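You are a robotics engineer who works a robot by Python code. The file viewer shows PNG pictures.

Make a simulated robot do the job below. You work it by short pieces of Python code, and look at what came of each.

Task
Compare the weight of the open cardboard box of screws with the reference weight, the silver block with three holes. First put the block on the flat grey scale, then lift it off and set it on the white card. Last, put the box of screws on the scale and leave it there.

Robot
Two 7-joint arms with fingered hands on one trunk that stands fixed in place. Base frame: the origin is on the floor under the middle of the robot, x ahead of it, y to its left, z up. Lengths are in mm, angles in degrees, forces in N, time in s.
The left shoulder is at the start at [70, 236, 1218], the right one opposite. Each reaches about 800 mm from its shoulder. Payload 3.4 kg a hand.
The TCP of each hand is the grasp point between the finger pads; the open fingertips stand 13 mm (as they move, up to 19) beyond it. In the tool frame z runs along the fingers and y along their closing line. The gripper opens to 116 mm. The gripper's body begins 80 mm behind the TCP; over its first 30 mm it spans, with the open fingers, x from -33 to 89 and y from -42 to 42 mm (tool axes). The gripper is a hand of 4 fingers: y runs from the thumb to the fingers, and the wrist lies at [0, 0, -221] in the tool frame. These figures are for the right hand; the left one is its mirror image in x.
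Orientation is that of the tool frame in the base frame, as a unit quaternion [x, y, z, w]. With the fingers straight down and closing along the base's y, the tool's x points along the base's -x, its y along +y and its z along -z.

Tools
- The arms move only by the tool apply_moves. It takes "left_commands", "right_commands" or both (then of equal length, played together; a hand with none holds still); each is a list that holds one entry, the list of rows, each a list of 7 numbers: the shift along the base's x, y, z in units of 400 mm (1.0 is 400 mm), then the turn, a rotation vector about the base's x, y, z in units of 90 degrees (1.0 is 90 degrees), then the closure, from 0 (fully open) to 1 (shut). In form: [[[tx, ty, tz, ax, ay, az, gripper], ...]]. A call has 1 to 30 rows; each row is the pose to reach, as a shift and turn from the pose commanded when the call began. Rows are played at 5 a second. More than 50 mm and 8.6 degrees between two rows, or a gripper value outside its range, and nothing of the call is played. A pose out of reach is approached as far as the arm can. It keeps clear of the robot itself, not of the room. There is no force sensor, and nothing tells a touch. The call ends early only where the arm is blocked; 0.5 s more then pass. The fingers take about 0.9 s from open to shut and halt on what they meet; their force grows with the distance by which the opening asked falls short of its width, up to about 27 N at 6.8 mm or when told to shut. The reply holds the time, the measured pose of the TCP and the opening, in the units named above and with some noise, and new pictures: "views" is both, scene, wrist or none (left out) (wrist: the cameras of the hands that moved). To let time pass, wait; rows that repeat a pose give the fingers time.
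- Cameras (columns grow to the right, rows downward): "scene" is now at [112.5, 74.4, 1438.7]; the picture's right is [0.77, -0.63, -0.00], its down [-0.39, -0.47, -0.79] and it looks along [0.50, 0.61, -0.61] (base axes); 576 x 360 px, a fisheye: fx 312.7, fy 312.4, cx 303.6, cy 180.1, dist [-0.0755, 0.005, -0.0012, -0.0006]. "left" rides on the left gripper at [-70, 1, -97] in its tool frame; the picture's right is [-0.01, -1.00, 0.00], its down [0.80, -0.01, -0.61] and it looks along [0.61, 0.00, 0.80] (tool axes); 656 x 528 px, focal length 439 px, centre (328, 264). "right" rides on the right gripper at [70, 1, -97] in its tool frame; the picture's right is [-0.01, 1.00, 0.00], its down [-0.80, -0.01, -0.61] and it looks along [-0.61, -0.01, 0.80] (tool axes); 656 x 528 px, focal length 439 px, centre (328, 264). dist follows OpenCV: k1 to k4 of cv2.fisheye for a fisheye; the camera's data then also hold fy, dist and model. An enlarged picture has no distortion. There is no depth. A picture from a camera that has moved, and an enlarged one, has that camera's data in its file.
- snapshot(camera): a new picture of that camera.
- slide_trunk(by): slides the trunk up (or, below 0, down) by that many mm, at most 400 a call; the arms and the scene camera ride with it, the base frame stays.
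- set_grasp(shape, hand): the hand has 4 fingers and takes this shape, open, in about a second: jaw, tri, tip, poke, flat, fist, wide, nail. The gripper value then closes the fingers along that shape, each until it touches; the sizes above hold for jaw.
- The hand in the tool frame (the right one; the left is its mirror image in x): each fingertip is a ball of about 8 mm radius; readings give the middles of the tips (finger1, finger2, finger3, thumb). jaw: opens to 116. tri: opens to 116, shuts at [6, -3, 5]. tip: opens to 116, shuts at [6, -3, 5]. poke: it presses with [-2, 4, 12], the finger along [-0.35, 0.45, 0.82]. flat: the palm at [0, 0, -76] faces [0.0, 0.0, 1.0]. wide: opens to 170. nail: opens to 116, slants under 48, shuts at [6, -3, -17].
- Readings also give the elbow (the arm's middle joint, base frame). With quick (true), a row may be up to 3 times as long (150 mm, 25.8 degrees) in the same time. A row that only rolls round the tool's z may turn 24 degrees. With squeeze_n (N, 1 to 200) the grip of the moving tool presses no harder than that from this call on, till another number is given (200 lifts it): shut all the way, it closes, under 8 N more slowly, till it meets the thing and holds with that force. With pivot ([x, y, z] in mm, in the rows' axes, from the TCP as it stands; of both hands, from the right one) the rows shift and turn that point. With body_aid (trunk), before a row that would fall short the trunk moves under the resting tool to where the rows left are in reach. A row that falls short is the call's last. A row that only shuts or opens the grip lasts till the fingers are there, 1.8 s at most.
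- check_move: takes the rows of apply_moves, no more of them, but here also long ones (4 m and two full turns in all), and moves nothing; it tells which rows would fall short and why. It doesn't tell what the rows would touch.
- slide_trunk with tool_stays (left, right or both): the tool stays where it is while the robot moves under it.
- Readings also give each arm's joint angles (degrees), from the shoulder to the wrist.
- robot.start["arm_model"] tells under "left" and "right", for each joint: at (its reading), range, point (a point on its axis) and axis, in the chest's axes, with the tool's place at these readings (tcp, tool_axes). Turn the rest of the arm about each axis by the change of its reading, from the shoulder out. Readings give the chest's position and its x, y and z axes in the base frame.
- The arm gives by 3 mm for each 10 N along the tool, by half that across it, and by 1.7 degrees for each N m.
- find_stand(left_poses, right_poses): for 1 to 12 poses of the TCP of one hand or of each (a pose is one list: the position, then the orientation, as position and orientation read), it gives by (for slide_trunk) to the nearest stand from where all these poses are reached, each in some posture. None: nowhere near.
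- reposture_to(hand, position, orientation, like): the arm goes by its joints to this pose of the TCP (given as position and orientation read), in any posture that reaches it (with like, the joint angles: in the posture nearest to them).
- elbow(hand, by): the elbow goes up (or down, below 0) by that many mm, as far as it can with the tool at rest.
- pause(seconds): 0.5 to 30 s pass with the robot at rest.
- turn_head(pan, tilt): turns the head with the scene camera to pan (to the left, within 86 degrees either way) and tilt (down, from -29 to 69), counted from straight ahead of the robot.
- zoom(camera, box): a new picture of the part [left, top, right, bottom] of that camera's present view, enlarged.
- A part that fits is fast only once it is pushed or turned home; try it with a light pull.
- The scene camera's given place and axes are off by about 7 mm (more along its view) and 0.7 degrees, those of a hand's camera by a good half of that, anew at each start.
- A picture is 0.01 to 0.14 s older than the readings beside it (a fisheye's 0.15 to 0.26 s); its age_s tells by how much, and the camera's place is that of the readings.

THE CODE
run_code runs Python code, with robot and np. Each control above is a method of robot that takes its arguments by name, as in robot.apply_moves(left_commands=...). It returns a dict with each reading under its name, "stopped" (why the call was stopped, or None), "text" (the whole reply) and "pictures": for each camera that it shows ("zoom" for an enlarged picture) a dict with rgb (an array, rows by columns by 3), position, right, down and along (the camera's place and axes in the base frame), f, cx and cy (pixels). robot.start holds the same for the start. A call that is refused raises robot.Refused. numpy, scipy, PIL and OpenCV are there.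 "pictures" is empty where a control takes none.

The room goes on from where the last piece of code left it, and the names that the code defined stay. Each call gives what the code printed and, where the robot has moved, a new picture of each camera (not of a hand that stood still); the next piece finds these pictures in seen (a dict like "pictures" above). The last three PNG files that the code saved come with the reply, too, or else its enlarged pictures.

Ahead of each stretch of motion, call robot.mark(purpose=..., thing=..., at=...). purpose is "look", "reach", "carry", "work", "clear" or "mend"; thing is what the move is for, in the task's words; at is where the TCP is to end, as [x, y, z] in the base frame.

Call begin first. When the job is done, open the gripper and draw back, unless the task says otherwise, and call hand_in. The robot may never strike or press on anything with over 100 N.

Request:
begin()

```text
The code runs in /workdir/runs/start0.
clock: 0.0
left_position: [386.2, 396.6, 1128.9]
left_orientation: [0.0, 1.0, -0.001, 0.0]
left_opening: 116.0
left_shape: jaw
left_fingertips: [[-18.8, 65.8, 5.1], [18.8, 66.0, 5.3], [18.5, -65.9, 5.7], [-19.5, -66.5, 5.6]]
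left_joint angles: [4.6, 120.7, 2.0, 110.8, -59.0, 85.5, -71.1]
left_elbow: [86.8, 472.0, 1362.5]
right_position: [476.0, 21.9, 1226.9]
right_orientation: [0.001, 1.0, 0.0, 0.001]
right_opening: 115.9
right_shape: jaw
right_fingertips: [[18.7, 66.6, 4.6], [-18.9, 65.1, 5.0], [-19.9, -65.9, 5.2], [19.1, -66.4, 5.2]]
right_joint angles: [117.9, 2.5, -86.6, 59.8, 112.4, -107.3, -28.3]
right_elbow: [312.2, -217.8, 1349.4]
trunk travel left (down, up): [-725.0, 215.0]
chest position: [3.5, 2.6, 1218.7]
chest axes: [[1.0, 0.0, -0.0024], [0.0, 1.0, -0.0016], [0.0024, 0.0016, 1.0]]
head pan, tilt: [50.7, 37.4]
at 0 s; pictures: scene, right, left
```

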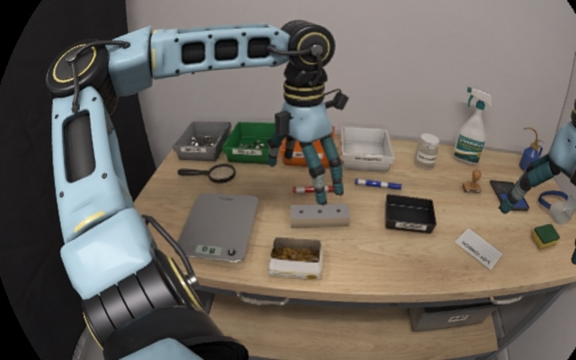

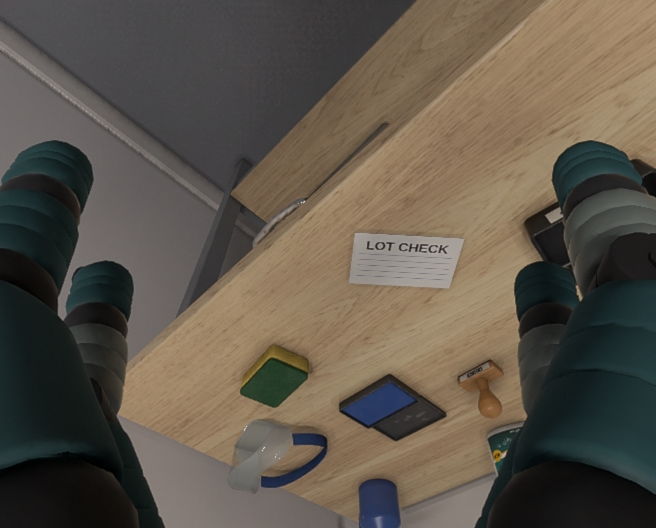

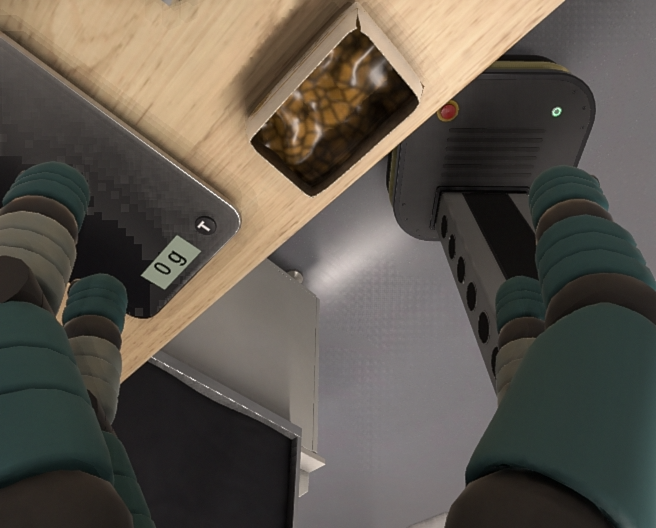

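```python
import json
from PIL import Image
s=robot.start
for k,v in s.items():
    if k not in('pictures','text'): print(k, v)
for k,p in s['pictures'].items():
    print(k,{a:(b if a!='rgb' else b.shape) for a,b in p.items()})
z1=robot.zoom(camera='scene',box=[170,170,370,295])
z2=robot.zoom(camera='scene',box=[370,160,570,285])
for z in (z1,z2):
    print({a:(b if a!='rgb' else b.shape) for a,b in z['pictures']['zoom'].items()})
```

```text
stopped None
clock 0.0
left_position [386.2, 396.6, 1128.9]
left_orientation [0.0, 1.0, -0.001, 0.0]
left_opening 116.0
left_shape jaw
left_fingertips [[-18.8, 65.8, 5.1], [18.8, 66.0, 5.3], [18.5, -65.9, 5.7], [-19.5, -66.5, 5.6]]
left_joint angles [4.6, 120.7, 2.0, 110.8, -59.0, 85.5, -71.1]
left_elbow [86.8, 472.0, 1362.5]
right_position [476.0, 21.9, 1226.9]
right_orientation [0.001, 1.0, 0.0, 0.001]
right_opening 115.9
right_shape jaw
right_fingertips [[18.7, 66.6, 4.6], [-18.9, 65.1, 5.0], [-19.9, -65.9, 5.2], [19.1, -66.4, 5.2]]
right_joint angles [117.9, 2.5, -86.6, 59.8, 112.4, -107.3, -28.3]
right_elbow [312.2, -217.8, 1349.4]
trunk travel left (down, up) [-725.0, 215.0]
chest position [3.5, 2.6, 1218.7]
chest axes [[1.0, 0.0, -0.0024], [0.0, 1.0, -0.0016], [0.0024, 0.0016, 1.0]]
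head pan, tilt [50.7, 37.4]
arm_model {'left': {'at': [4.59, 120.68, 2.02, 110.81, -58.99, 85.49, -71.13], 'range': [[-66.0, 170.0], [-23.0, 147.0], [-147.0, 147.0], [2.0, 144.0], [-164.0, 164.0], [-115.0, 115.0], [-172.0, 172.0]], 'point': [[67.1, 167.3, 0.5], [67.1, 234.2, 0.6], [63.6, 304.7, 42.4], [84.1, 468.7, 143.3], [184.7, 460.2, 150.7], [379.4, 393.7, 135.0], [379.6, 393.9, 80.0]], 'axis': [[0.0, -1.0, -0.0016], [0.9966, -0.0001, 0.0824], [0.0421, -0.8593, -0.5098], [0.1059, 0.5112, -0.8529], [-0.9436, 0.3222, 0.0759], [0.3234, 0.9463, 0.0033], [-0.0037, -0.0022, 1.0]], 'slides': [False, False, False, False, False, False, False], 'tcp': [380.2, 394.2, -86.4], 'tool_axes': [[-1.0, 0.0, -0.0037], [0.0, 1.0, 0.0022], [0.0037, 0.0022, -1.0]]}, 'right': {'at': [117.91, 2.48, -86.56, 59.79, 112.44, -107.27, -28.28], 'range': [[-66.0, 170.0], [-23.0, 147.0], [-147.0, 147.0], [2.0, 144.0], [-164.0, 164.0], [-115.0, 115.0], [-172.0, 172.0]], 'point': [[67.1, -171.1, 0.0], [67.1, -238.0, -0.1], [139.4, -241.6, 38.4], [308.5, -221.4, 130.5], [374.1, -155.4, 170.3], [467.5, 17.9, 232.4], [467.8, 18.0, 177.4]], 'axis': [[0.0, -1.0, -0.0016], [0.4702, 0.0014, -0.8826], [0.8817, -0.044, 0.4697], [-0.4716, -0.0613, 0.8797], [0.4523, 0.8395, 0.301], [0.8797, -0.4755, 0.0045], [0.006, 0.0017, -1.0]], 'slides': [False, False, False, False, False, False, False], 'tcp': [468.8, 18.3, 11.0], 'tool_axes': [[-1.0, 0.0019, -0.006], [0.0019, 1.0, 0.0017], [0.006, 0.0017, -1.0]]}}
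scene {'position': array([ 112.5,   74.4, 1438.7]), 'right': array([ 0.7736, -0.6336, -0.0009]), 'down': array([-0.3865, -0.4708, -0.7931]), 'along': array([ 0.5021,  0.6139, -0.6091]), 'f': 312.7, 'cx': 303.6, 'cy': 180.1, 'fy': 312.4, 'dist': array([-0.0755,  0.005 , -0.0012, -0.0006]), 'model': 'fisheye', 'age_s': 0.248, 'rgb': (360, 576, 3)}
right {'position': array([ 404.1,   22.9, 1323.1]), 'right': array([ 0.0108,  0.9999, -0.0021]), 'down': array([ 0.7937, -0.0073,  0.6083]), 'along': array([ 0.6083, -0.0083, -0.7938]), 'f': 439.1, 'cx': 328.0, 'cy': 264.0, 'age_s': 0.014, 'rgb': (528, 656, 3)}
left {'position': array([ 454.3,  397.7, 1225.4]), 'right': array([ 9.2e-03, -1.0e+00,  6.0e-04]), 'down': array([-0.7943, -0.0069,  0.6075]), 'along': array([-0.6074, -0.006 , -0.7943]), 'f': 439.1, 'cx': 328.0, 'cy': 264.0, 'age_s': 0.043, 'rgb': (528, 656, 3)}
{'position': array([ 112.5,   74.4, 1438.7]), 'right': array([ 0.7736, -0.6336, -0.0009]), 'down': array([-0.3865, -0.4708, -0.7931]), 'along': array([ 0.5021,  0.6139, -0.6091]), 'f': 795.8, 'cx': 393.0, 'cy': 132.2, 'age_s': 0.248, 'rgb': (576, 576, 3)}
{'position': array([ 112.5,   74.4, 1438.7]), 'right': array([ 0.7736, -0.6336, -0.0009]), 'down': array([-0.3865, -0.4708, -0.7931]), 'along': array([ 0.5021,  0.6139, -0.6091]), 'f': 486.1, 'cx': -105.6, 'cy': 177.0, 'age_s': 0.248, 'rgb': (576, 576, 3)}
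at 0 s; pictures: 002_zoom.png, 003_zoom.png
```

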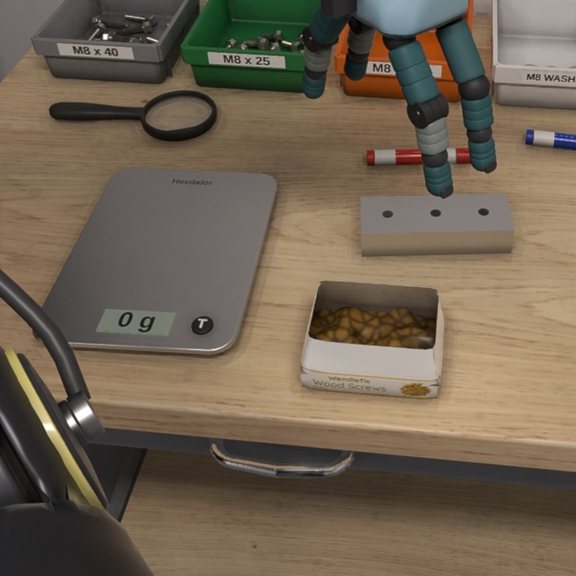

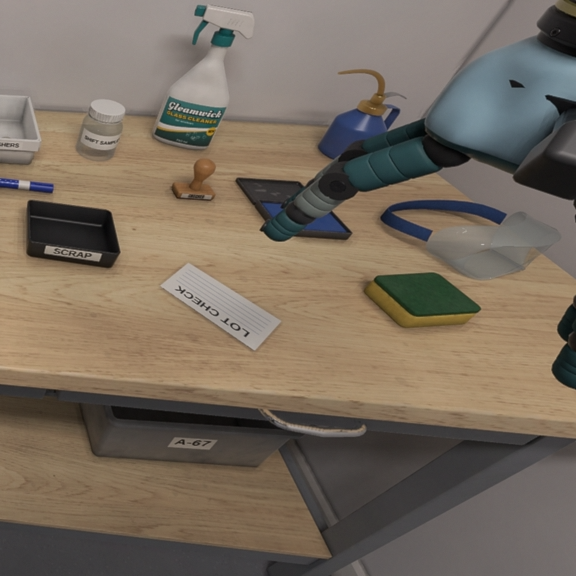

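```python
def Z(cam,box,name=None):
    p=robot.zoom(camera=cam,box=box)['pictures']['zoom']
    if name: Image.fromarray(p['rgb']).save(name+'.png')
    return p
Zs_box=Z('scene',[255,215,339,299])
Zs_blk=Z('scene',[280,175,360,255])
Zs_scale=Z('scene',[170,180,270,280])
```

```text
at 0 s; pictures: 004_zoom.png, 005_zoom.png, 006_zoom.png
```

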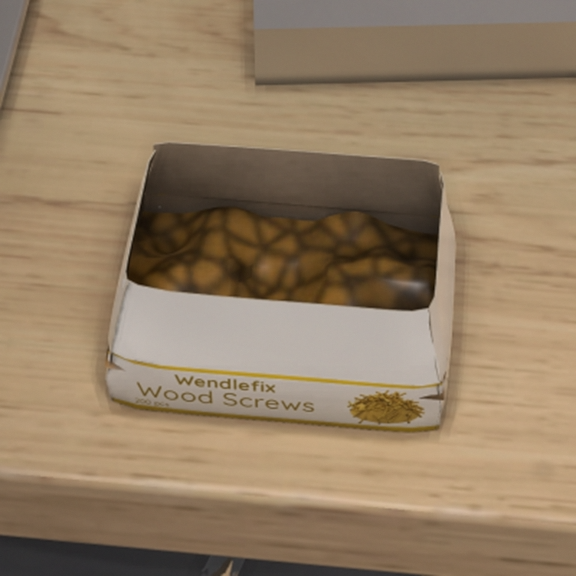

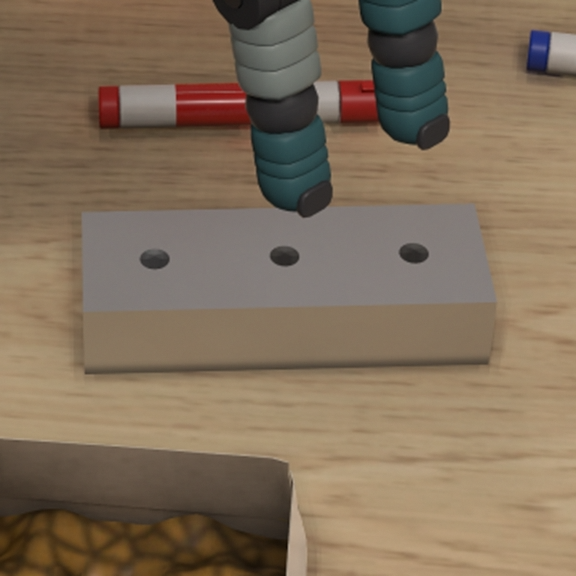

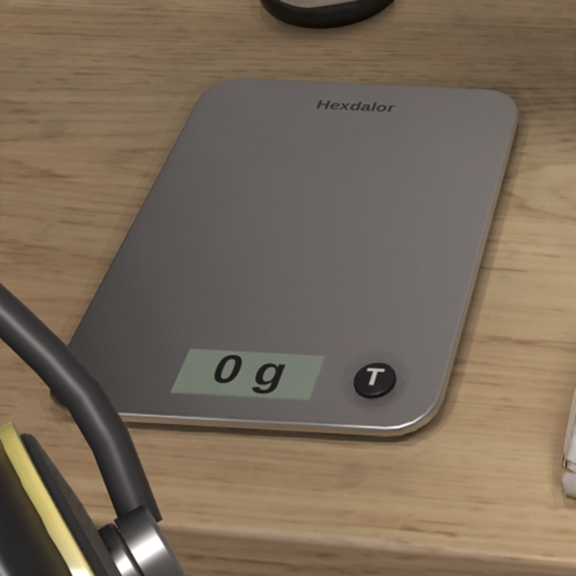

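```python
Zl_box=Z('left',[230,0,440,210])
Zl_scale=Z('left',[60,130,260,330])
Zr_card=Z('right',[330,185,480,335])
```

```text
at 0 s; pictures: 007_zoom.png, 008_zoom.png, 009_zoom.png
```

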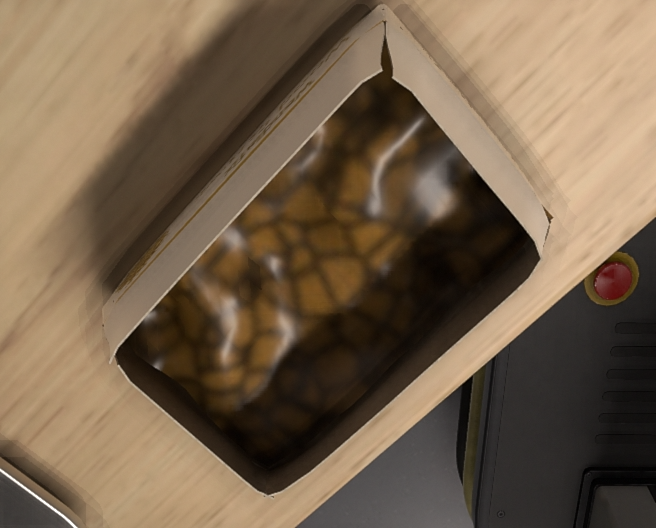

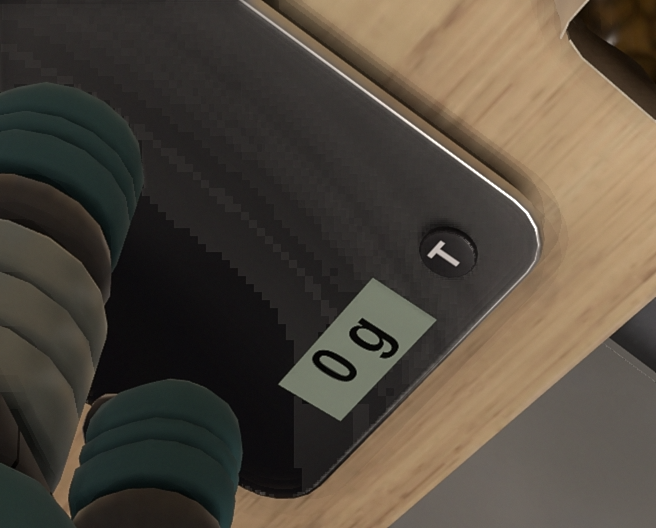

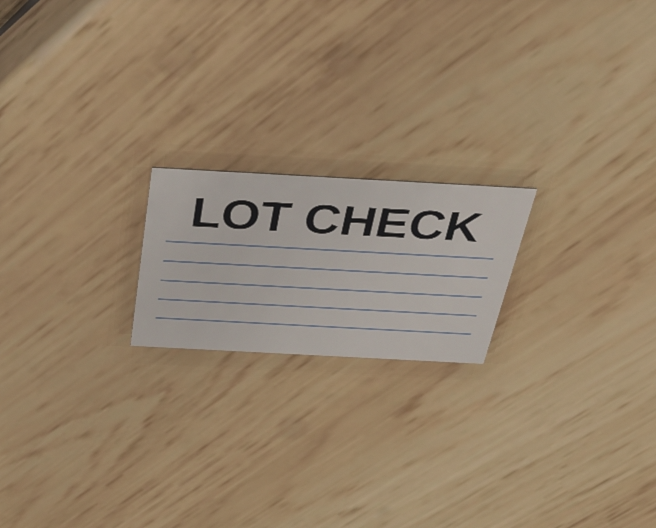

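```python
Zs_card=Z('scene',[440,210,520,290])
Zl_top=Z('left',[0,0,250,250])
```

```text
at 0 s; pictures: 010_zoom.png, 011_zoom.png
```

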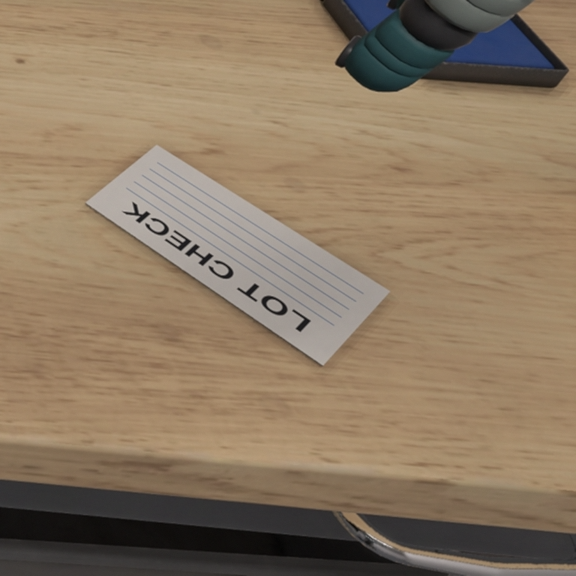

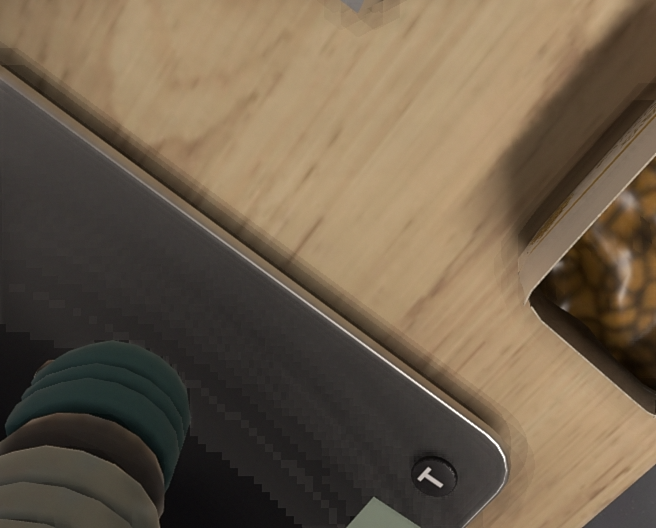

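```python
def ray(p,u,v):
    d=p['right']*(u-p['cx'])/p['f']+p['down']*(v-p['cy'])/p['f']+p['along']
    return np.array(p['position'],float),d/np.linalg.norm(d)
def tri(*obs):
    A=np.zeros((3,3));b=np.zeros(3);rs=[]
    for p,u,v in obs:
        o,d=ray(p,u,v);M=np.eye(3)-np.outer(d,d);A+=M;b+=M@o;rs.append((o,M))
    x=np.linalg.solve(A,b)
    return x.round(1),[round(float(np.linalg.norm(M@(x-o))),1) for o,M in rs]
def onz(p,u,v,z):
    o,d=ray(p,u,v);return (o+d*(z-o[2])/d[2]).round(1)
def proj(p,X):
    d=np.array(X,float)-p['position'];w=d@p['along']
    return np.array([p['cx']+p['f']*(d@p['right'])/w,p['cy']+p['f']*(d@p['down'])/w]).round(1)
print('T',tri((Zs_scale,375,377),(Zl_scale,447,253)))
for a,b in [((189,349),(278,384)),((326,356),(373,278)),((309,401),(436,320)),((171,393),(342,421))]:
    print('disp',tri((Zs_scale,*a),(Zl_scale,*b)))
for a,b in [((323,365),(152,168)),((86,203),(537,188)),((157,145),(484,363)),((390,292),(131,345))]:
    print('card',tri((Zs_card,*a),(Zr_card,*b)))
for a,b in [((155,146),(116,358)),((440,165),(386,72)),((431,308),(541,257)),((127,282),(270,495))]:
    print('boxrim',tri((Zs_box,*a),(Zl_box,*b)))
```

```text
T (array([258.1, 497.7, 919.1]), [0.9, 0.9])
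disp (array([203.3, 564.7, 916.9]), [0.8, 0.8])
disp (array([247.6, 523.1, 917.4]), [0.6, 0.6])
disp (array([231., 506., 917.]), [0.7, 0.7])
disp (array([187.5, 546. , 917.8]), [0.8, 0.8])
card (array([699.1,  55.7, 878.3]), [4.4, 4.4])
card (array([710.9, 188.6, 875. ]), [2.4, 2.4])
card (array([798.7, 185.5, 866.6]), [2.2, 2.2])
card (array([786.9,  50.3, 868.5]), [4.4, 4.4])
boxrim (array([343.1, 447.5, 952.4]), [1.3, 1.3])
boxrim (array([409.8, 381.2, 953.9]), [0.9, 0.9])
boxrim (array([370.2, 341.3, 953. ]), [0.6, 0.6])
boxrim (array([304.2, 408. , 952.6]), [0.8, 0.8])
at 0 s; pictures: none, as the robot has not moved
```

```python
for zt in (895,900,905):
    print('zt',zt)
    print(' box front bottom',onz(Zs_box,110,402,zt),onz(Zs_box,440,431,zt))
    print(' block bottom',onz(Zs_blk,86,373,zt),onz(Zs_blk,489,362,zt))
    print(' card s',[onz(Zs_card,*a,zt) for a in [(323,365),(86,203),(157,145),(390,292)]])
    print(' card r',[onz(Zr_card,*a,zt) for a in [(152,168),(537,188),(484,363),(131,345)]])
    print(' table edge l',onz(s['pictures']['left'],564,0,zt),onz(s['pictures']['left'],130,376,zt))
    print(' table edge s',onz(Zs_box,0,478,zt),onz(Zs_box,576,514,zt),onz(Zs_card,0,440,zt),onz(Zs_card,576,487,zt))
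for zt in (925,930,935):
    print(zt,' block top',[onz(Zs_blk,*a,zt) for a in [(82,213),(476,205),(495,299),(84,311)]])
print('box shoulder',tri((Zs_box,112,350),(Zl_box,270,495)), tri((Zs_box,452,225),(Zl_box,385,8)), tri((Zs_box,447,385),(Zl_box,551,215)))
print('scale',[onz(Zs_scale,*a,917) for a in [(210,79),(522,93),(430,431),(48,412)]])
print('blk corner in left',[onz(Zl_top,357,11,z) for z in (900,930)])
```

```text
zt 895
 box front bottom [295.  412.2 895. ] [370.9 336.1 895. ]
 block bottom [418.1 493.9 895. ] [529.4 409.2 895. ]
 card s [array([683.6,  60.4, 895. ]), array([691.7, 186.6, 895. ]), array([766.8, 181.8, 895. ]), array([757.8,  55.3, 895. ])]
 card r [array([686.6,  50.3, 895. ]), array([695.7, 179. , 895. ]), array([772.5, 173.4, 895. ]), array([762.8,  44.8, 895. ])]
 table edge l [418.7 244.  895. ] [ 33.7 626.6 895. ]
 table edge s [252.7 411.1 895. ] [383.8 287.5 895. ] [522.1 141.2 895. ] [705.  -38.3 895. ]
zt 900
 box front bottom [293.3 409.1 900. ] [368.5 333.6 900. ]
 block bottom [415.2 490.  900. ] [525.6 406.2 900. ]
 card s [array([678.3,  60.5, 900. ]), array([686.4, 185.6, 900. ]), array([760.8, 180.8, 900. ]), array([751.8,  55.5, 900. ])]
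 card r [array([683.3,  50. , 900. ]), array([692.3, 177.2, 900. ]), array([768.2, 171.7, 900. ]), array([758.6,  44.5, 900. ])]
 table edge l [419.2 246.3 900. ] [ 40.1 623.2 900. ]
 table edge s [251.4 408.  900. ] [381.3 285.6 900. ] [518.4 140.6 900. ] [699.5 -37.2 900. ]
zt 905
 box front bottom [291.7 406.  905. ] [366.1 331.2 905. ]
 block bottom [412.4 486.1 905. ] [521.7 403.1 905. ]
 card s [array([673.1,  60.6, 905. ]), array([681.1, 184.6, 905. ]), array([754.8, 179.8, 905. ]), array([745.9,  55.7, 905. ])]
 card r [array([680. ,  49.7, 905. ]), array([688.9, 175.4, 905. ]), array([763.9, 169.9, 905. ]), array([754.4,  44.3, 905. ])]
 table edge l [419.8 248.6 905. ] [ 46.5 619.7 905. ]
 table edge s [250.1 404.9 905. ] [378.8 283.6 905. ] [514.6 140.  905. ] [694.1 -36.2 905. ]
925  block top [array([447.4, 533.1, 925. ]), array([558.5, 447.4, 925. ]), array([529.2, 409.9, 925. ]), array([418.1, 493.8, 925. ])]
930  block top [array([444.1, 528.6, 930. ]), array([554.1, 443.7, 930. ]), array([525.2, 406.7, 930. ]), array([415.1, 489.7, 930. ])]
935  block top [array([440.8, 524.2, 935. ]), array([549.8, 440.1, 935. ]), array([521.1, 403.4, 935. ]), array([412.1, 485.6, 935. ])]
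box shoulder (array([293.6, 407. , 930.3]), [1.5, 1.5]) (array([417.3, 380.5, 918.7]), [1.7, 1.7]) (array([371.4, 333.6, 921.5]), [0.7, 0.7])
scale [array([287. , 733.2, 917. ]), array([409. , 618.4, 917. ]), array([262.5, 461. , 917. ]), array([143.6, 570.9, 917. ])]
blk corner in left [array([414.1, 499.4, 900. ]), array([417.8, 490. , 930. ])]
at 0 s; pictures: none, as the robot has not moved
```

```python
from scipy.spatial.transform import Rotation as Rot
R0=Rot.from_quat([0,1,0,0])
def Q(yaw): return list((Rot.from_euler('z',yaw,degrees=True)*R0).as_quat())
cmd={'p':np.array([386.2,396.6,1128.9]),'yaw':0.0,'g':0.0}
def rows_of(wps,c=None):
    c=c or cmd
    return [[*((np.array(w[:3],float)-c['p'])/400).tolist(),0,0,(w[3]-c['yaw'])/90,float(w[4])] for w in wps]
way=[(485,467,1020,-37.5,.25),(485,467,925,-37.5,.25),(485,467,990,-37.5,.25),(285,606,990,-43,.25),(285,606,942,-43,.25),(285,606,1020,-43,.25),(520,400,1040,-68,.25),(724,113,1000,-94,.25),(724,113,925,-94,.25),(724,113,1020,-94,.25),(357,394,1040,-45,.25),(357,394,925,-45,.25),(357,394,1000,-45,.25),(285,606,945,-43,.25)]
r=robot.check_move(left_commands=[rows_of(way)])
print(r['text'])
print(robot.find_stand(left_poses=[[*w[:3],*Q(w[3])] for w in way[:12]])['text'])
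print('marker',onz(Zs_blk,100,107,907),onz(Zs_blk,380,100,907))
S=s['pictures']['scene']
```

```text
left hand would fall short: row 8, 9, 10, 11 (row 8: joint 1, 2 at its end (1 is at the shoulder); short by 226.0 mm and 16.0 degrees; another posture of the arm reaches the last pose; with body_aid the robot looks for a place from which the rows are in reach)
left fingertips at the last pose, as now bent (base frame): [[342.0, 641.0, 941.0], [314.0, 667.0, 941.0], [224.0, 571.0, 941.0], [252.0, 545.0, 941.0]]
by: None
marker [501.9 593.5 907. ] [589.3 527.3 907. ]
at 0 s; pictures: scene
```

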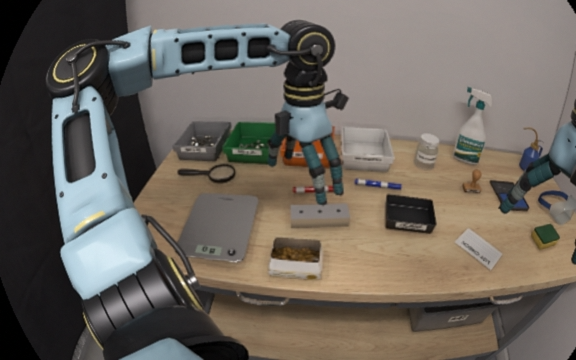

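```python
def RR(yaw,t):  # lean t outward (toward direction yaw), about the closing line
    return Rot.from_euler('z',yaw,degrees=True)*Rot.from_euler('y',-t,degrees=True)*R0
cmd={'p':np.array([386.2,396.6,1128.9]),'R':RR(0,0),'g':0.0}
def rows_of(wps,c=None):
    c=c or cmd
    return [[*((np.array(w[:3],float)-c['p'])/400).tolist(),*((RR(w[3],w[4])*c['R'].inv()).as_rotvec(degrees=True)/90).tolist(),float(w[5])] for w in wps]
print(RR(0,25).as_matrix().round(2))
for t in (20,22,24,26,28):
    way=[(470,450,1010,52.5,t,0),(485,467,918,52.5,t,0),(485,467,990,52.5,t,0),(285,606,990,47,t,0),(285,606,935,47,t,0),(285,606,1000,47,t,0),(430,500,1010,35,t,0),(580,330,1010,15,t,0),(680,190,1000,2,t,0),(720,114,970,-4,t,0),(720,114,918,-4,t,0)]
    r=robot.check_move(left_commands=[rows_of(way)])
    print(t,r['text'].split('\n')[0])
    print('   ',robot.find_stand(left_poses=[[*w[:3],*RR(w[3],w[4]).as_quat()] for w in way])['text'])
```

```text
[[-0.91  0.    0.42]
 [ 0.    1.    0.  ]
 [-0.42  0.   -0.91]]
20 left hand would fall short: row 9, 10, 11 (row 9: joint 1, 2 at its end (1 is at the shoulder); short by 70.0 mm and 5.0 degrees; no clear posture reaches the last pose from here; it does with the tool turned by [-2.0, -30.0, 0.0] degrees about the base axes; with body_aid the robot looks for a place from which the rows are in reach)
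    by: None
22 left hand would fall short: row 9, 10, 11 (row 9: joint 1, 2 at its end (1 is at the shoulder); short by 64.0 mm and 4.0 degrees; the last pose is in reach with the trunk moved by -50.0 mm; with body_aid the robot looks for a place from which the rows are in reach)
    by: None
24 left hand would fall short: row 9, 10, 11 (row 9: joint 1, 2 at its end (1 is at the shoulder); short by 58.0 mm and 4.0 degrees; another posture of the arm reaches the last pose; with body_aid the robot looks for a place from which the rows are in reach)
    by: None
26 left hand would fall short: row 9, 10, 11 (row 9: joint 1, 2 at its end (1 is at the shoulder); short by 52.0 mm and 4.0 degrees; another posture of the arm reaches the last pose; with body_aid the robot looks for a place from which the rows are in reach)
    by: None
28 left hand would fall short: row 9, 10, 11 (row 9: joint 1, 2 at its end (1 is at the shoulder); short by 47.0 mm and 3.0 degrees; another posture of the arm reaches the last pose; with body_aid the robot looks for a place from which the rows are in reach)
    by: None
at 0 s; pictures: scene
```

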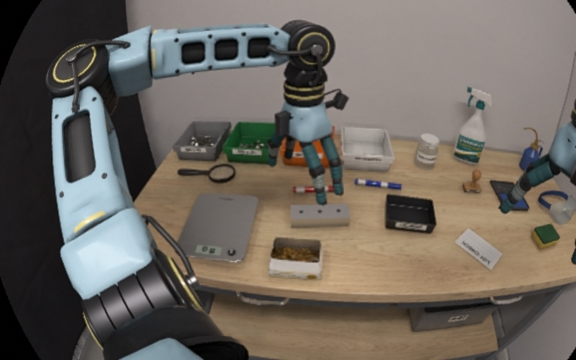

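```python
from scipy.optimize import least_squares
M=s['arm_model']['left']
q0=np.array(M['at']);PT=np.array(M['point']);AX=np.array(M['axis']);AX/=np.linalg.norm(AX,axis=1)[:,None]
RG=np.array(M['range'])
CH=np.array(s['chest position']);CA=np.array(s['chest axes']).T
T0=np.array(M['tool_axes']).T;U,_,Vt=np.linalg.svd(T0);T0=U@Vt
def fk(q,dz=0):
    R=np.eye(3);t=np.zeros(3);pts=[]
    for i in range(7):
        pts.append(R@PT[i]+t)
        Ri=Rot.from_rotvec(AX[i]*np.radians(q[i]-q0[i])).as_matrix()
        t=t+R@(PT[i]-Ri@PT[i]);R=R@Ri
    p=R@np.array(M['tcp'])+t
    c=CH+[0,0,dz]
    return CA@p+c,CA@R@T0,(np.array(pts)@CA.T+c)
def ik(p,R,qi,ez=None,dz=0,w=0.02):
    def f(q):
        a,b,pts=fk(q,dz)
        r=[*(a-p),*(Rot.from_matrix(b@R.as_matrix().T).as_rotvec(degrees=True)*4),*(w*(q-qi))]
        if ez is not None: r.append(0.3*(pts[3][2]-ez))
        return r
    o=least_squares(f,np.clip(qi,RG[:,0]+1,RG[:,1]-1),bounds=(RG[:,0],RG[:,1]))
    a,b,pts=fk(o.x,dz)
    return o.x,np.linalg.norm(a-p),pts
print(fk(q0)[0])
rng=np.random.default_rng(0)
for name,w in [('hover',(470,450,1040,52.5,24)),('blk',(485,467,918,52.5,24)),('scale',(285,606,935,47,24)),('card',(720,114,918,-4,24)),('box',(357,394,925,45,0))]:
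    for ez in (1100,1200,1280):
        sol=[]
        for k in range(14):
            q,e,pts=ik(np.array(w[:3]),RR(w[3],w[4]),rng.uniform(RG[:,0],RG[:,1]),ez,w=0.001)
            if e<3 and not any(np.abs(q-x).max()<8 for x in sol):
                sol.append(q);print(name,ez,q.round(0),round(e,1),pts[3].round(0))
```

```text
[ 383.49264  396.66176 1130.7568 ]
hover 1100 [  55.  -23.   48.  111.  121.  101. -103.] 1.5 [ 295.  149. 1086.]
hover 1100 [  26.   58.   -7.  111. -136.  112.  -24.] 0.0 [ 161.  468. 1100.]
hover 1100 [  26.   58.   -7.  111.   44. -112.  156.] 0.0 [ 161.  468. 1100.]
hover 1100 [  55.  -23.   48.  111.  -59. -101.   77.] 1.5 [ 295.  149. 1086.]
hover 1200 [ 62.  80. -55. 111.  64. -94. 169.] 0.0 [ 140.  502. 1200.]
hover 1200 [ -66.   98.   68.  112. -110.   87.   -8.] 1.3 [ 135.  504. 1236.]
hover 1200 [  62.   80.  -55.  111. -116.   94.  -10.] 0.0 [ 140.  502. 1200.]
hover 1280 [ -31.  106.   28.  111. -103.   79.   -5.] 0.0 [ 137.  497. 1280.]
hover 1280 [ 145.   76. -147.  111. -104.   80.   -5.] 0.7 [ 138.  498. 1273.]
blk 1100 [ 18.  63. -19. 103.  42. -89. 162.] 0.0 [ 137.  476. 1100.]
blk 1100 [  18.   63.  -19.  103. -138.   89.  -18.] 0.0 [ 137.  476. 1100.]
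blk 1200 [ 63.  78. -76. 102.  58. -74. 172.] 2.2 [ 150.  498. 1186.]
blk 1200 [  79.   78.  -95.  103. -121.   72.   -4.] 0.0 [ 154.  498. 1200.]
blk 1200 [ -66.  106.   45.  103. -115.   64.   -0.] 1.6 [ 164.  495. 1238.]
blk 1280 [107. -22. 127. 103. -87. -35.  60.] 0.0 [ 327.  157. 1280.]
blk 1280 [ 123.   70. -147.  103. -111.   61.    2.] 1.1 [ 176.  488. 1258.]
blk 1280 [ -48.  119.   17.  104.   72.  -53. -172.] 2.6 [ 191.  473. 1292.]
blk 1280 [ -50.  115.   22.  103. -108.   55.    4.] 0.0 [ 185.  480. 1280.]
blk 1280 [ 107.  -22.  127.  103.   93.   35. -120.] 0.0 [ 327.  158. 1280.]
scale 1100 [-53.  44.  60. 117.  53. -79. 124.] 0.0 [ -64.  445. 1100.]
scale 1100 [ -53.   44.   60.  117. -127.   79.  -56.] 0.0 [ -64.  445. 1100.]
scale 1100 [ 127.  136. -120.  117. -127.   79.  -56.] 0.0 [ -64.  445. 1100.]
scale 1100 [ 65.  -3.  91. 117. -44. -89.  25.] 0.0 [ 318.  253. 1100.]
scale 1200 [ 88.   0. 104. 117. -57. -73.  12.] 0.0 [ 343.  267. 1200.]
scale 1200 [  94.  126. -107.  117. -116.   61.  -44.] 0.0 [ -67.  474. 1200.]
scale 1200 [ -66.   50.   64.  117. -122.   72.  -50.] 1.9 [ -68.  462. 1144.]
scale 1200 [  88.    1.  104.  117.  123.   73. -168.] 0.0 [ 343.  267. 1200.]
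scale 1200 [  94.  126. -107.  117.   64.  -61.  136.] 0.0 [ -67.  474. 1200.]
scale 1200 [-66.  50.  64. 117.  58. -72. 129.] 1.9 [ -68.  462. 1144.]
scale 1280 [106.   6. 113. 117. -66. -57.   3.] 0.0 [ 333.  294. 1280.]
scale 1280 [  61.  123.  -89.  117. -109.   45.  -36.] 0.0 [ -39.  481. 1280.]
scale 1280 [ 61. 123. -89. 117.  72. -45. 144.] 0.0 [ -39.  481. 1280.]
card 1200 [  90.   -5. -147.   23.  -43.   48.  -72.] 1.9 [ 342.  196. 1195.]
card 1200 [ 79. -12.  10.   2. 164.  57. -81.] 1.4 [ 340.  186. 1195.]
card 1200 [ 79. -12.  -2.   2.  -4. -57.  99.] 1.3 [ 339.  181. 1195.]
box 1100 [ -14.   64.   13.  121.   67. -101.  158.] 0.0 [  70.  485. 1100.]
box 1100 [ -14.   64.   13.  121. -113.  101.  -22.] 0.0 [  70.  485. 1100.]
box 1200 [ 125.   95. -137.  121.   81.  -81.  163.] 0.0 [  81.  511. 1200.]
box 1200 [ 125.   95. -137.  121.  -99.   81.  -17.] 0.0 [  81.  511. 1200.]
box 1200 [-55.  85.  42. 121.  81. -81. 163.] 0.0 [  81.  511. 1200.]
box 1280 [ -6. 105. -15. 121.  92. -64. 164.] 0.0 [ 105.  503. 1280.]
box 1280 [ -7. 105. -15. 121. -88.  64. -16.] 0.0 [ 105.  503. 1280.]
at 0 s; pictures: none, as the robot has not moved
```

```python
qs=np.array([26,58,-7,111,-136,112,-24.])
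for hz,ez in ((1010,1120),(1010,1140),(1010,1160)):
    ph=np.array([466,443,hz])
    qh,e,pts=ik(ph,RR(52.5,24),qs,ez,w=0.001)
    print(qh.round(1),e,pts[3].round(0))
qh,e,pts=ik(ph,RR(52.5,24),qs,1130,w=0.001)
for a in np.linspace(0,1,9):
    p,R,pts=fk(q0+(qh-q0)*a)
    tips=[p+R@np.array([x,y,-6]) for x in(-25,25) for y in(-100,100)]
    print(round(a,2),p.round(0),R[:,2].round(2),'elbow',pts[3].round(0),'lowest',round(min(t[2] for t in tips)))
q=qh
for w in [(485,467,918,52.5,24),(485,467,980,52.5,24),(385,540,990,50,24),(285,606,980,47,24),(285,606,935,47,24),(400,500,1010,35,24),(520,380,1010,20,24),(620,260,1010,7,24),(700,150,980,-2,24),(720,114,918,-4,24)]:
    q,e,pts=ik(np.array(w[:3]),RR(w[3],w[4]),q,None,w=0.02);print(w,q.round(0),round(e,1),pts[3].round(0))
```

```text
[  23.    65.5  -12.8  113.2 -131.3  103.8  -16.5] 3.4542590096968633e-06 [ 143.  483. 1120.]
[  26.5   70.2  -18.7  113.2 -127.3  100.4  -13.7] 6.369652138532104e-06 [ 140.  491. 1140.]
[  32.4   74.5  -27.1  113.2 -123.7   96.9  -11.2] 1.57001848736897e-05 [ 138.  497. 1160.]
0.0 [ 383.  397. 1131.] [ 0.  0. -1.] elbow [  88.  472. 1361.] lowest 1137
0.12 [ 386.  421. 1114.] [ 0.02  0.04 -1.  ] elbow [  85.  487. 1333.] lowest 1115
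0.25 [ 391.  440. 1095.] [ 0.05  0.08 -1.  ] elbow [  85.  498. 1303.] lowest 1093
0.38 [ 397.  453. 1077.] [ 0.07  0.12 -0.99] elbow [  88.  506. 1273.] lowest 1071
0.5 [ 407.  462. 1058.] [ 0.1   0.16 -0.98] elbow [  94.  510. 1242.] lowest 1050
0.62 [ 418.  465. 1042.] [ 0.13  0.2  -0.97] elbow [ 102.  510. 1212.] lowest 1032
0.75 [ 433.  463. 1028.] [ 0.16  0.25 -0.96] elbow [ 113.  506. 1183.] lowest 1018
0.88 [ 449.  455. 1017.] [ 0.2   0.28 -0.94] elbow [ 126.  499. 1155.] lowest 1008
1.0 [ 466.  443. 1010.] [ 0.25  0.32 -0.91] elbow [ 141.  487. 1130.] lowest 1005
(485, 467, 918, 52.5, 24) [  19.   64.  -21.  103. -137.   88.  -17.] 0.0 [ 137.  478. 1105.]
(485, 467, 980, 52.5, 24) [  24.   66.  -18.  106. -132.   96.  -19.] 0.0 [ 145.  483. 1122.]
(385, 540, 990, 50, 24) [ -13.   50.   35.  118. -140.  104.  -45.] 0.0 [  55.  457. 1055.]
(285, 606, 980, 47, 24) [ -28.   37.   60.  119. -137.  101.  -69.] 0.0 [ -12.  420. 1031.]
(285, 606, 935, 47, 24) [ -29.   32.   56.  117. -141.   94.  -70.] 0.0 [ -22.  403. 1020.]
(400, 500, 1010, 35, 24) [  -9.   49.   33.  122. -136.  106.  -55.] 0.0 [  68.  455. 1051.]
(520, 380, 1010, 20, 24) [  26.   39.   -3.  109. -147.  108.  -59.] 0.0 [ 191.  407. 1040.]
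(620, 260, 1010, 7, 24) [  47.   22.  -21.   86. -155.  102.  -66.] 0.0 [ 277.  330. 1063.]
(700, 150, 980, -2, 24) [  63.    4.  -29.   50. -159.   84.  -73.] 0.0 [ 326.  242. 1116.]
(720, 114, 918, -4, 24) [  74.   -8.  -30.   14. -159.   63.  -78.] 0.2 [ 336.  185. 1166.]
at 0 s; pictures: none, as the robot has not moved
```

```python
def show(r):
    for k in ('stopped','clock','left_position','left_orientation','left_opening','left_fingertips','left_joint angles','left_elbow','chest position'):
        print(k,r.get(k))
robot.mark(purpose='reach',thing='silver block',at=[485,467,917])
r=robot.set_grasp(shape='wide',hand='left');show(r)
Rh=RR(52.5,24)
r=robot.reposture_to(hand='left',position=[466,443,1010],orientation=Rh.as_quat().tolist(),like=qh.tolist());show(r)
cmd={'p':np.array([466,443,1010.]),'R':Rh,'g':0.0}
```

```text
stopped None
clock 0.9
left_position [386.3, 396.2, 1129.1]
left_orientation [0.0, 1.0, -0.001, 0.0]
left_opening 168.5
left_fingertips [[-18.8, 93.0, -11.6], [18.7, 92.8, -12.1], [18.6, -92.1, -11.5], [-18.9, -93.7, -13.2]]
left_joint angles [4.4, 120.7, 2.2, 110.7, -58.9, 85.5, -71.1]
left_elbow [90.0, 470.1, 1363.1]
chest position [3.5, 2.6, 1218.7]
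stopped None
clock 3.7
left_position [464.9, 444.1, 1010.5]
left_orientation [-0.433, 0.877, 0.092, 0.187]
left_opening 168.9
left_fingertips [[-18.3, 92.9, -12.7], [19.0, 93.6, -13.1], [19.6, -93.7, -12.7], [-18.4, -94.9, -14.3]]
left_joint angles [24.8, 69.5, -16.4, 114.0, -128.0, 101.3, -14.0]
left_elbow [137.8, 484.8, 1136.4]
chest position [3.8, 2.7, 1219.1]
at 4 s; pictures: scene, left
```

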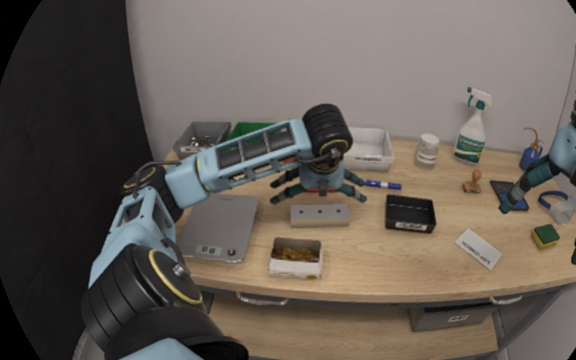

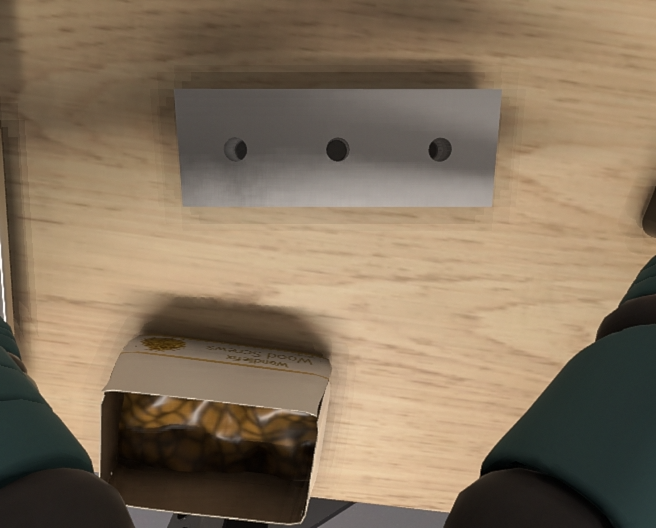

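```python
L1=seen['left'];print({a:b for a,b in L1.items() if a!='rgb'})
Zb=Z('left',[160,10,520,300])
Zh=Z('scene',[260,140,380,260])
Zx=Z('left',[80,310,350,528])
```

```text
{'position': array([ 477.2,  463.1, 1127.3]), 'right': array([ 0.7987, -0.6017,  0.0032]), 'down': array([-0.5862, -0.7771,  0.229 ]), 'along': array([-0.1354, -0.1847, -0.9734]), 'f': 439.1, 'cx': 328.0, 'cy': 264.0, 'age_s': 0.027}
at 4 s; pictures: 029_zoom.png, 030_zoom.png, 031_zoom.png
```

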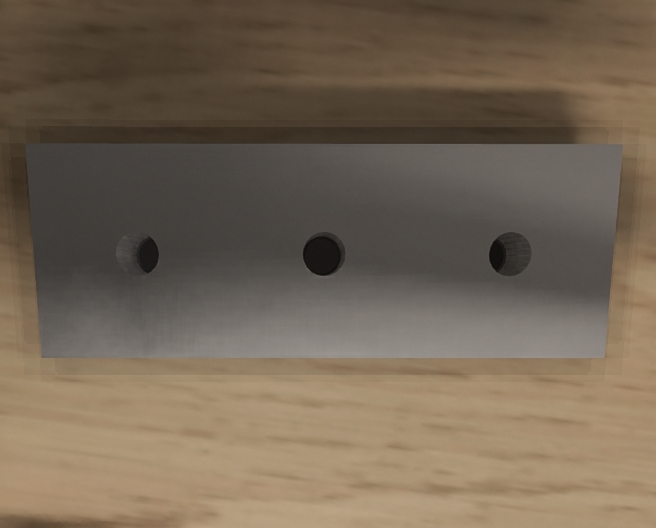

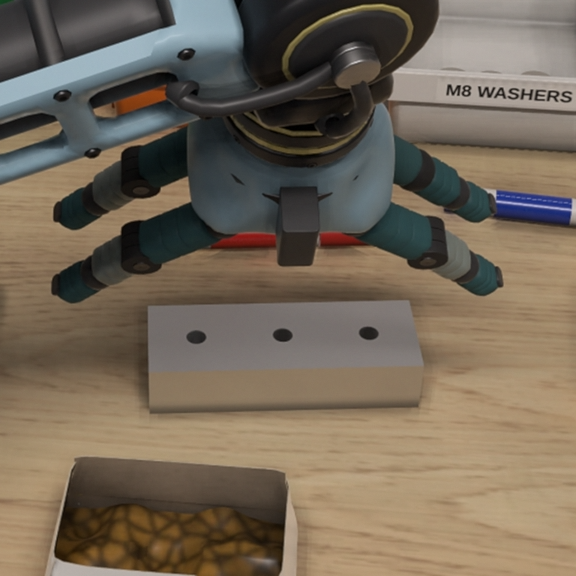

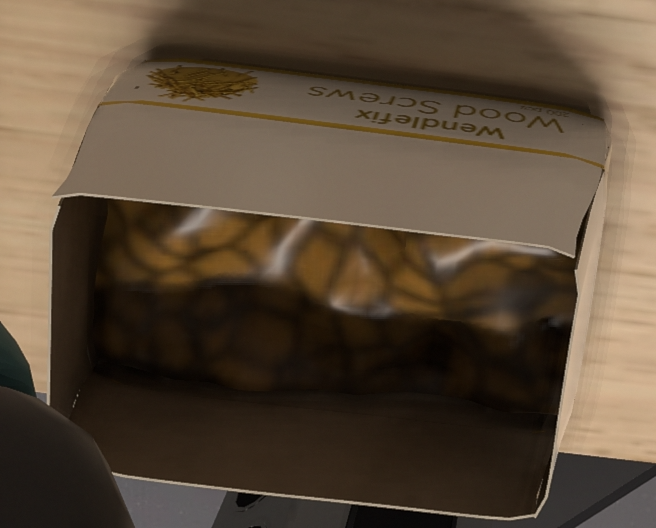

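```python
for a,b in [((82,213),(27,144)),((476,205),(623,144)),((495,299),(605,357)),((84,311),(42,357)),((154,258),(137,254)),((284,256),(324,254)),((414,253),(510,254))]:
    print(tri((Zs_blk,*a),(Zb,*b)),onz(Zb,*b,930))
P=np.array(r['left_position']) if 'left_position' in r else None
Pm=np.array([464.9,444.1,1010.5]);Rm=Rot.from_quat([-0.433,0.877,0.092,0.187]).as_matrix()
def onplane_tool(p,u,v,x):
    o,d=ray(p,u,v);o=Rm.T@(o-Pm);d=Rm.T@d
    return (o+d*(x-o[0])/d[0]).round(1)
for x in (19,):
  for uv in [(72,287),(96,273),(138,250),(205,222),(487,278),(466,265),(428,244),(370,222)]:
    print(uv,onplane_tool(Zh,*uv,x))
for t in [[-18.3, 92.9, -12.7], [19.0, 93.6, -13.1], [19.6, -93.7, -12.7], [-18.4, -94.9, -14.3]]:
    print(t,proj(Zh,Pm+Rm@t))
Zf=Z('scene',[265,170,315,220])
Zf2=Z('scene',[325,165,375,215])
```

```text
(array([443.3, 525.6, 931.9]), [1.2, 1.2]) [443.7 525.1 930. ]
(array([553.1, 442.4, 931.7]), [0.4, 0.4]) [554.1 442.  930. ]
(array([523. , 404.2, 933.6]), [0.7, 0.7]) [524.5 402.7 930. ]
(array([414. , 486.6, 932.5]), [1.1, 1.1]) [414. 486. 930.]
(array([447.9, 491.3, 932.9]), [1.2, 1.2]) [448.3 490.8 930. ]
(array([483.2, 464.6, 932.6]), [0.9, 0.9]) [483.9 464.  930. ]
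(array([518.4, 437.9, 932.6]), [0.6, 0.6]) [519.5 437.2 930. ]
(72, 287) [19.  99.9 -9.8]
(96, 273) [ 19.   88.3 -24.1]
(138, 250) [ 19.   69.1 -46.3]
(205, 222) [ 19.   40.7 -71.2]
(487, 278) [ 19.  -88.1  -9.4]
(466, 265) [ 19.  -76.  -23.7]
(428, 244) [ 19.  -55.8 -45.9]
(370, 222) [ 19.  -28.2 -68. ]
[-18.3, 92.9, -12.7] [ 88.  210.4]
[19.0, 93.6, -13.1] [ 85.6 283.7]
[19.6, -93.7, -12.7] [500.8 275.8]
[-18.4, -94.9, -14.3] [493.6 199.9]
at 4 s; pictures: 032_zoom.png, 033_zoom.png
```

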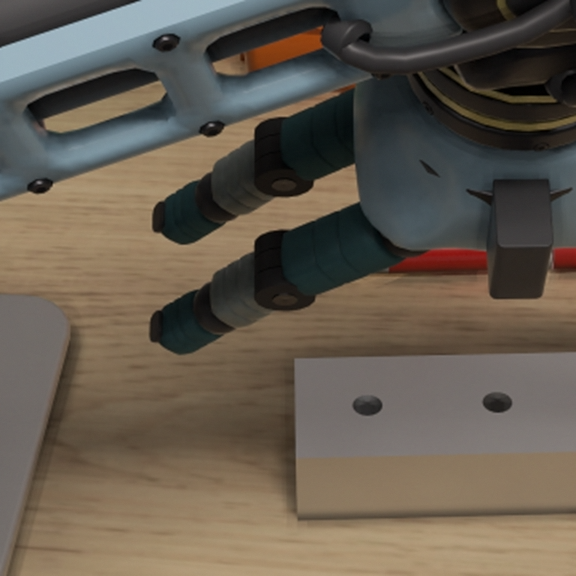

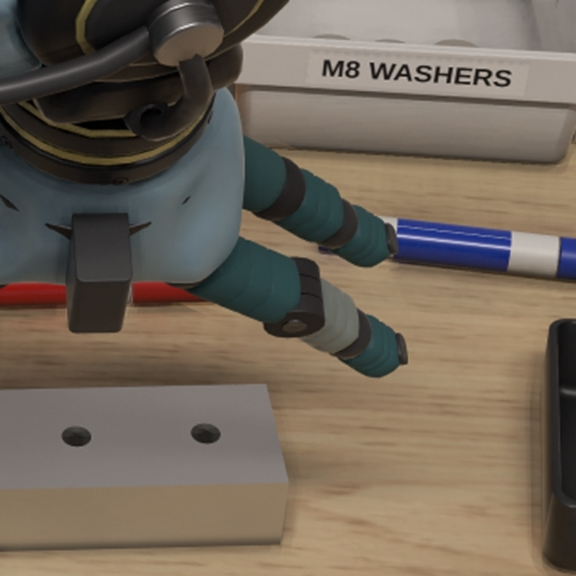

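```python
Z1=z1['pictures']['zoom']
Pm0=np.array([386.2,396.6,1128.9]);Rm0=R0.as_matrix()
def opt(p,u,v,x,Pm,Rm):
    o,d=ray(p,u,v);o=Rm.T@(o-Pm);d=Rm.T@d
    return (o+d*(x-o[0])/d[0]).round(1)
for x,uvs in ((19,[(402,50),(427,110),(433,158),(439,183)]),(-19,[(450,27),(477,88),(480,138),(483,159)])):
    print([opt(Z1,*uv,x,Pm0,Rm0).tolist() for uv in uvs], proj(Z1,Pm0+Rm0@[x,-66,5]))
# general pose: block long axis th, closing line across it; lean ty along the long axis, tx across
def RB(th,ty,tx=0):
    return Rot.from_euler('z',th,degrees=True)*Rot.from_euler('x',tx,degrees=True)*Rot.from_euler('y',-ty,degrees=True)*R0
SH=CA@PT[1]+CH
for th in (-10,-25,-37.5,-45,-55):
  for ty in (20,22,24,26,28):
    out=[]
    for off in (0,10,20):
        R=RB(th,ty).as_matrix();u=np.array([np.cos(np.radians(th)),np.sin(np.radians(th)),0])
        tipmid=np.array([720,114,917.5])-u*off
        wr=tipmid-R[:,2]*(221+10.5)
        out.append((round(np.linalg.norm(wr-SH)),round(np.linalg.norm((wr-SH)[:2]))))
    print(th,ty,out)
```

```text
[[19.0, -19.1, -66.0], [19.0, -42.3, -35.9], [19.0, -49.0, -3.8], [19.0, -55.3, 12.0]] [451.4 183.3]
[[-19.0, -18.8, -67.3], [-19.0, -45.0, -36.5], [-19.0, -50.9, -1.5], [-19.0, -55.0, 13.0]] [496.3 157.7]
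-10 20 [(588, 582), (578, 572), (568, 562)]
-10 22 [(581, 574), (571, 564), (561, 554)]
-10 24 [(574, 567), (564, 557), (554, 547)]
-10 26 [(567, 559), (557, 549), (547, 539)]
-10 28 [(561, 552), (551, 542), (541, 532)]
-25 20 [(590, 585), (581, 575), (571, 565)]
-25 22 [(584, 577), (574, 568), (565, 558)]
-25 24 [(577, 570), (568, 561), (558, 551)]
-25 26 [(571, 563), (561, 554), (552, 544)]
-25 28 [(565, 556), (555, 547), (546, 537)]
-37.5 20 [(597, 591), (589, 583), (580, 574)]
-37.5 22 [(591, 585), (583, 576), (574, 568)]
-37.5 24 [(585, 578), (577, 570), (568, 561)]
-37.5 26 [(580, 572), (571, 564), (563, 555)]
-37.5 28 [(574, 566), (566, 558), (558, 549)]
-45 20 [(603, 597), (595, 589), (588, 582)]
-45 22 [(598, 591), (590, 584), (582, 576)]
-45 24 [(592, 586), (585, 578), (577, 570)]
-45 26 [(587, 580), (580, 572), (572, 565)]
-45 28 [(582, 574), (575, 567), (568, 559)]
-55 20 [(613, 607), (606, 600), (600, 594)]
-55 22 [(608, 602), (602, 596), (596, 589)]
-55 24 [(604, 597), (598, 591), (592, 585)]
-55 26 [(600, 593), (594, 586), (588, 580)]
-55 28 [(596, 588), (590, 582), (584, 576)]
at 4 s; pictures: none, as the robot has not moved
```

```python
for th,t,off in ((-37,24,10),(-37,24,14),(-30,23,12),(-25,22,12)):
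    u=np.array([np.cos(np.radians(th)),np.sin(np.radians(th))]);o=off+10.5*np.sin(np.radians(t))
    c=np.array([722,113])-o*u
    way=[(470,456,995,8,t,.3),(473,472,975,-37,t,.55),(473,472,927,-37,t,.55),(473,472,985,-37,t,.55),(375,545,990,-40,t,.55),(275,615,985,-43,t,.55),(275,615,944,-43,t,.55),(275,615,1000,-43,t,.55),(400,500,1010,-40,t,.55),(520,380,1010,th,t,.55),(620,260,1010,th,t,.55),(690,160,990,th,t,.55),(*c,960,th,t,.55),(*c,927,th,t,.55)]
    r=robot.check_move(left_commands=[rows_of(way)])
    print(th,t,off,r['text'].split('\n')[0])
q=np.array([24.8,69.5,-16.4,114.0,-128.0,101.3,-14.0])
for w in way:
    q,e,pts=ik(np.array(w[:3]),RR(w[3],w[4]),q,None,w=0.02);print(np.round(w),q.round(0),round(e,1),pts[3].round(0))
```

```text
-37 24 10 every row is in reach
-37 24 14 every row is in reach
-30 23 12 every row is in reach
-25 22 12 every row is in reach
[470. 456. 995.   8.  22.   0.] [ 23.  94. -28. 110. -99.  64. -61.] 0.0 [  92.  511. 1233.]
[473. 472. 975. -37.  22.   1.] [  22.   88.  -27.   92.  -79.   67. -127.] 0.0 [ 103.  510. 1206.]
[473. 472. 927. -37.  22.   1.] [  19.   84.  -30.   90.  -82.   62. -129.] 0.0 [ 108.  508. 1189.]
[473. 472. 985. -37.  22.   1.] [  23.   88.  -26.   92.  -79.   69. -127.] 0.0 [ 103.  510. 1209.]
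[375. 545. 990. -40.  22.   1.] [  36.  111.  -57.   94.  -53.   59. -153.] 0.0 [  39.  501. 1290.]
[275. 615. 985. -43.  22.   1.] [  64.  118.  -84.   87.  -54.   70. -172.] 0.0 [ -20.  492. 1266.]
[275. 615. 944. -43.  22.   1.] [  77.  115.  -96.   85.  -60.   68. -172.] 0.0 [ -19.  496. 1236.]
[ 275.  615. 1000.  -43.   22.    1.] [  77.  118.  -87.   87.  -62.   77. -168.] 0.0 [ -29.  492. 1244.]
[ 4.00e+02  5.00e+02  1.01e+03 -4.00e+01  2.20e+01  1.00e+00] [  78.  104.  -81.  101.  -72.   71. -136.] 0.0 [  35.  509. 1231.]
[ 5.20e+02  3.80e+02  1.01e+03 -2.50e+01  2.20e+01  1.00e+00] [ 81.  79. -81. 100. -90.  69. -94.] 0.0 [ 152.  499. 1211.]
[ 6.20e+02  2.60e+02  1.01e+03 -2.50e+01  2.20e+01  1.00e+00] [ 85.  49. -83.  81. -96.  71. -84.] 0.0 [ 270.  426. 1204.]
[690. 160. 990. -25.  22.   1.] [ 85.  22. -84.  51. -97.  68. -87.] 0.0 [ 334.  313. 1198.]
[708. 120. 960. -25.  22.   1.] [ 83.   9. -84.  32. -97.  65. -92.] 0.0 [ 344.  250. 1188.]
[708. 120. 927. -25.  22.   1.] [ 80.   6. -84.  27. -97.  61. -94.] 0.0 [ 342.  237. 1173.]
at 4 s; pictures: scene
```

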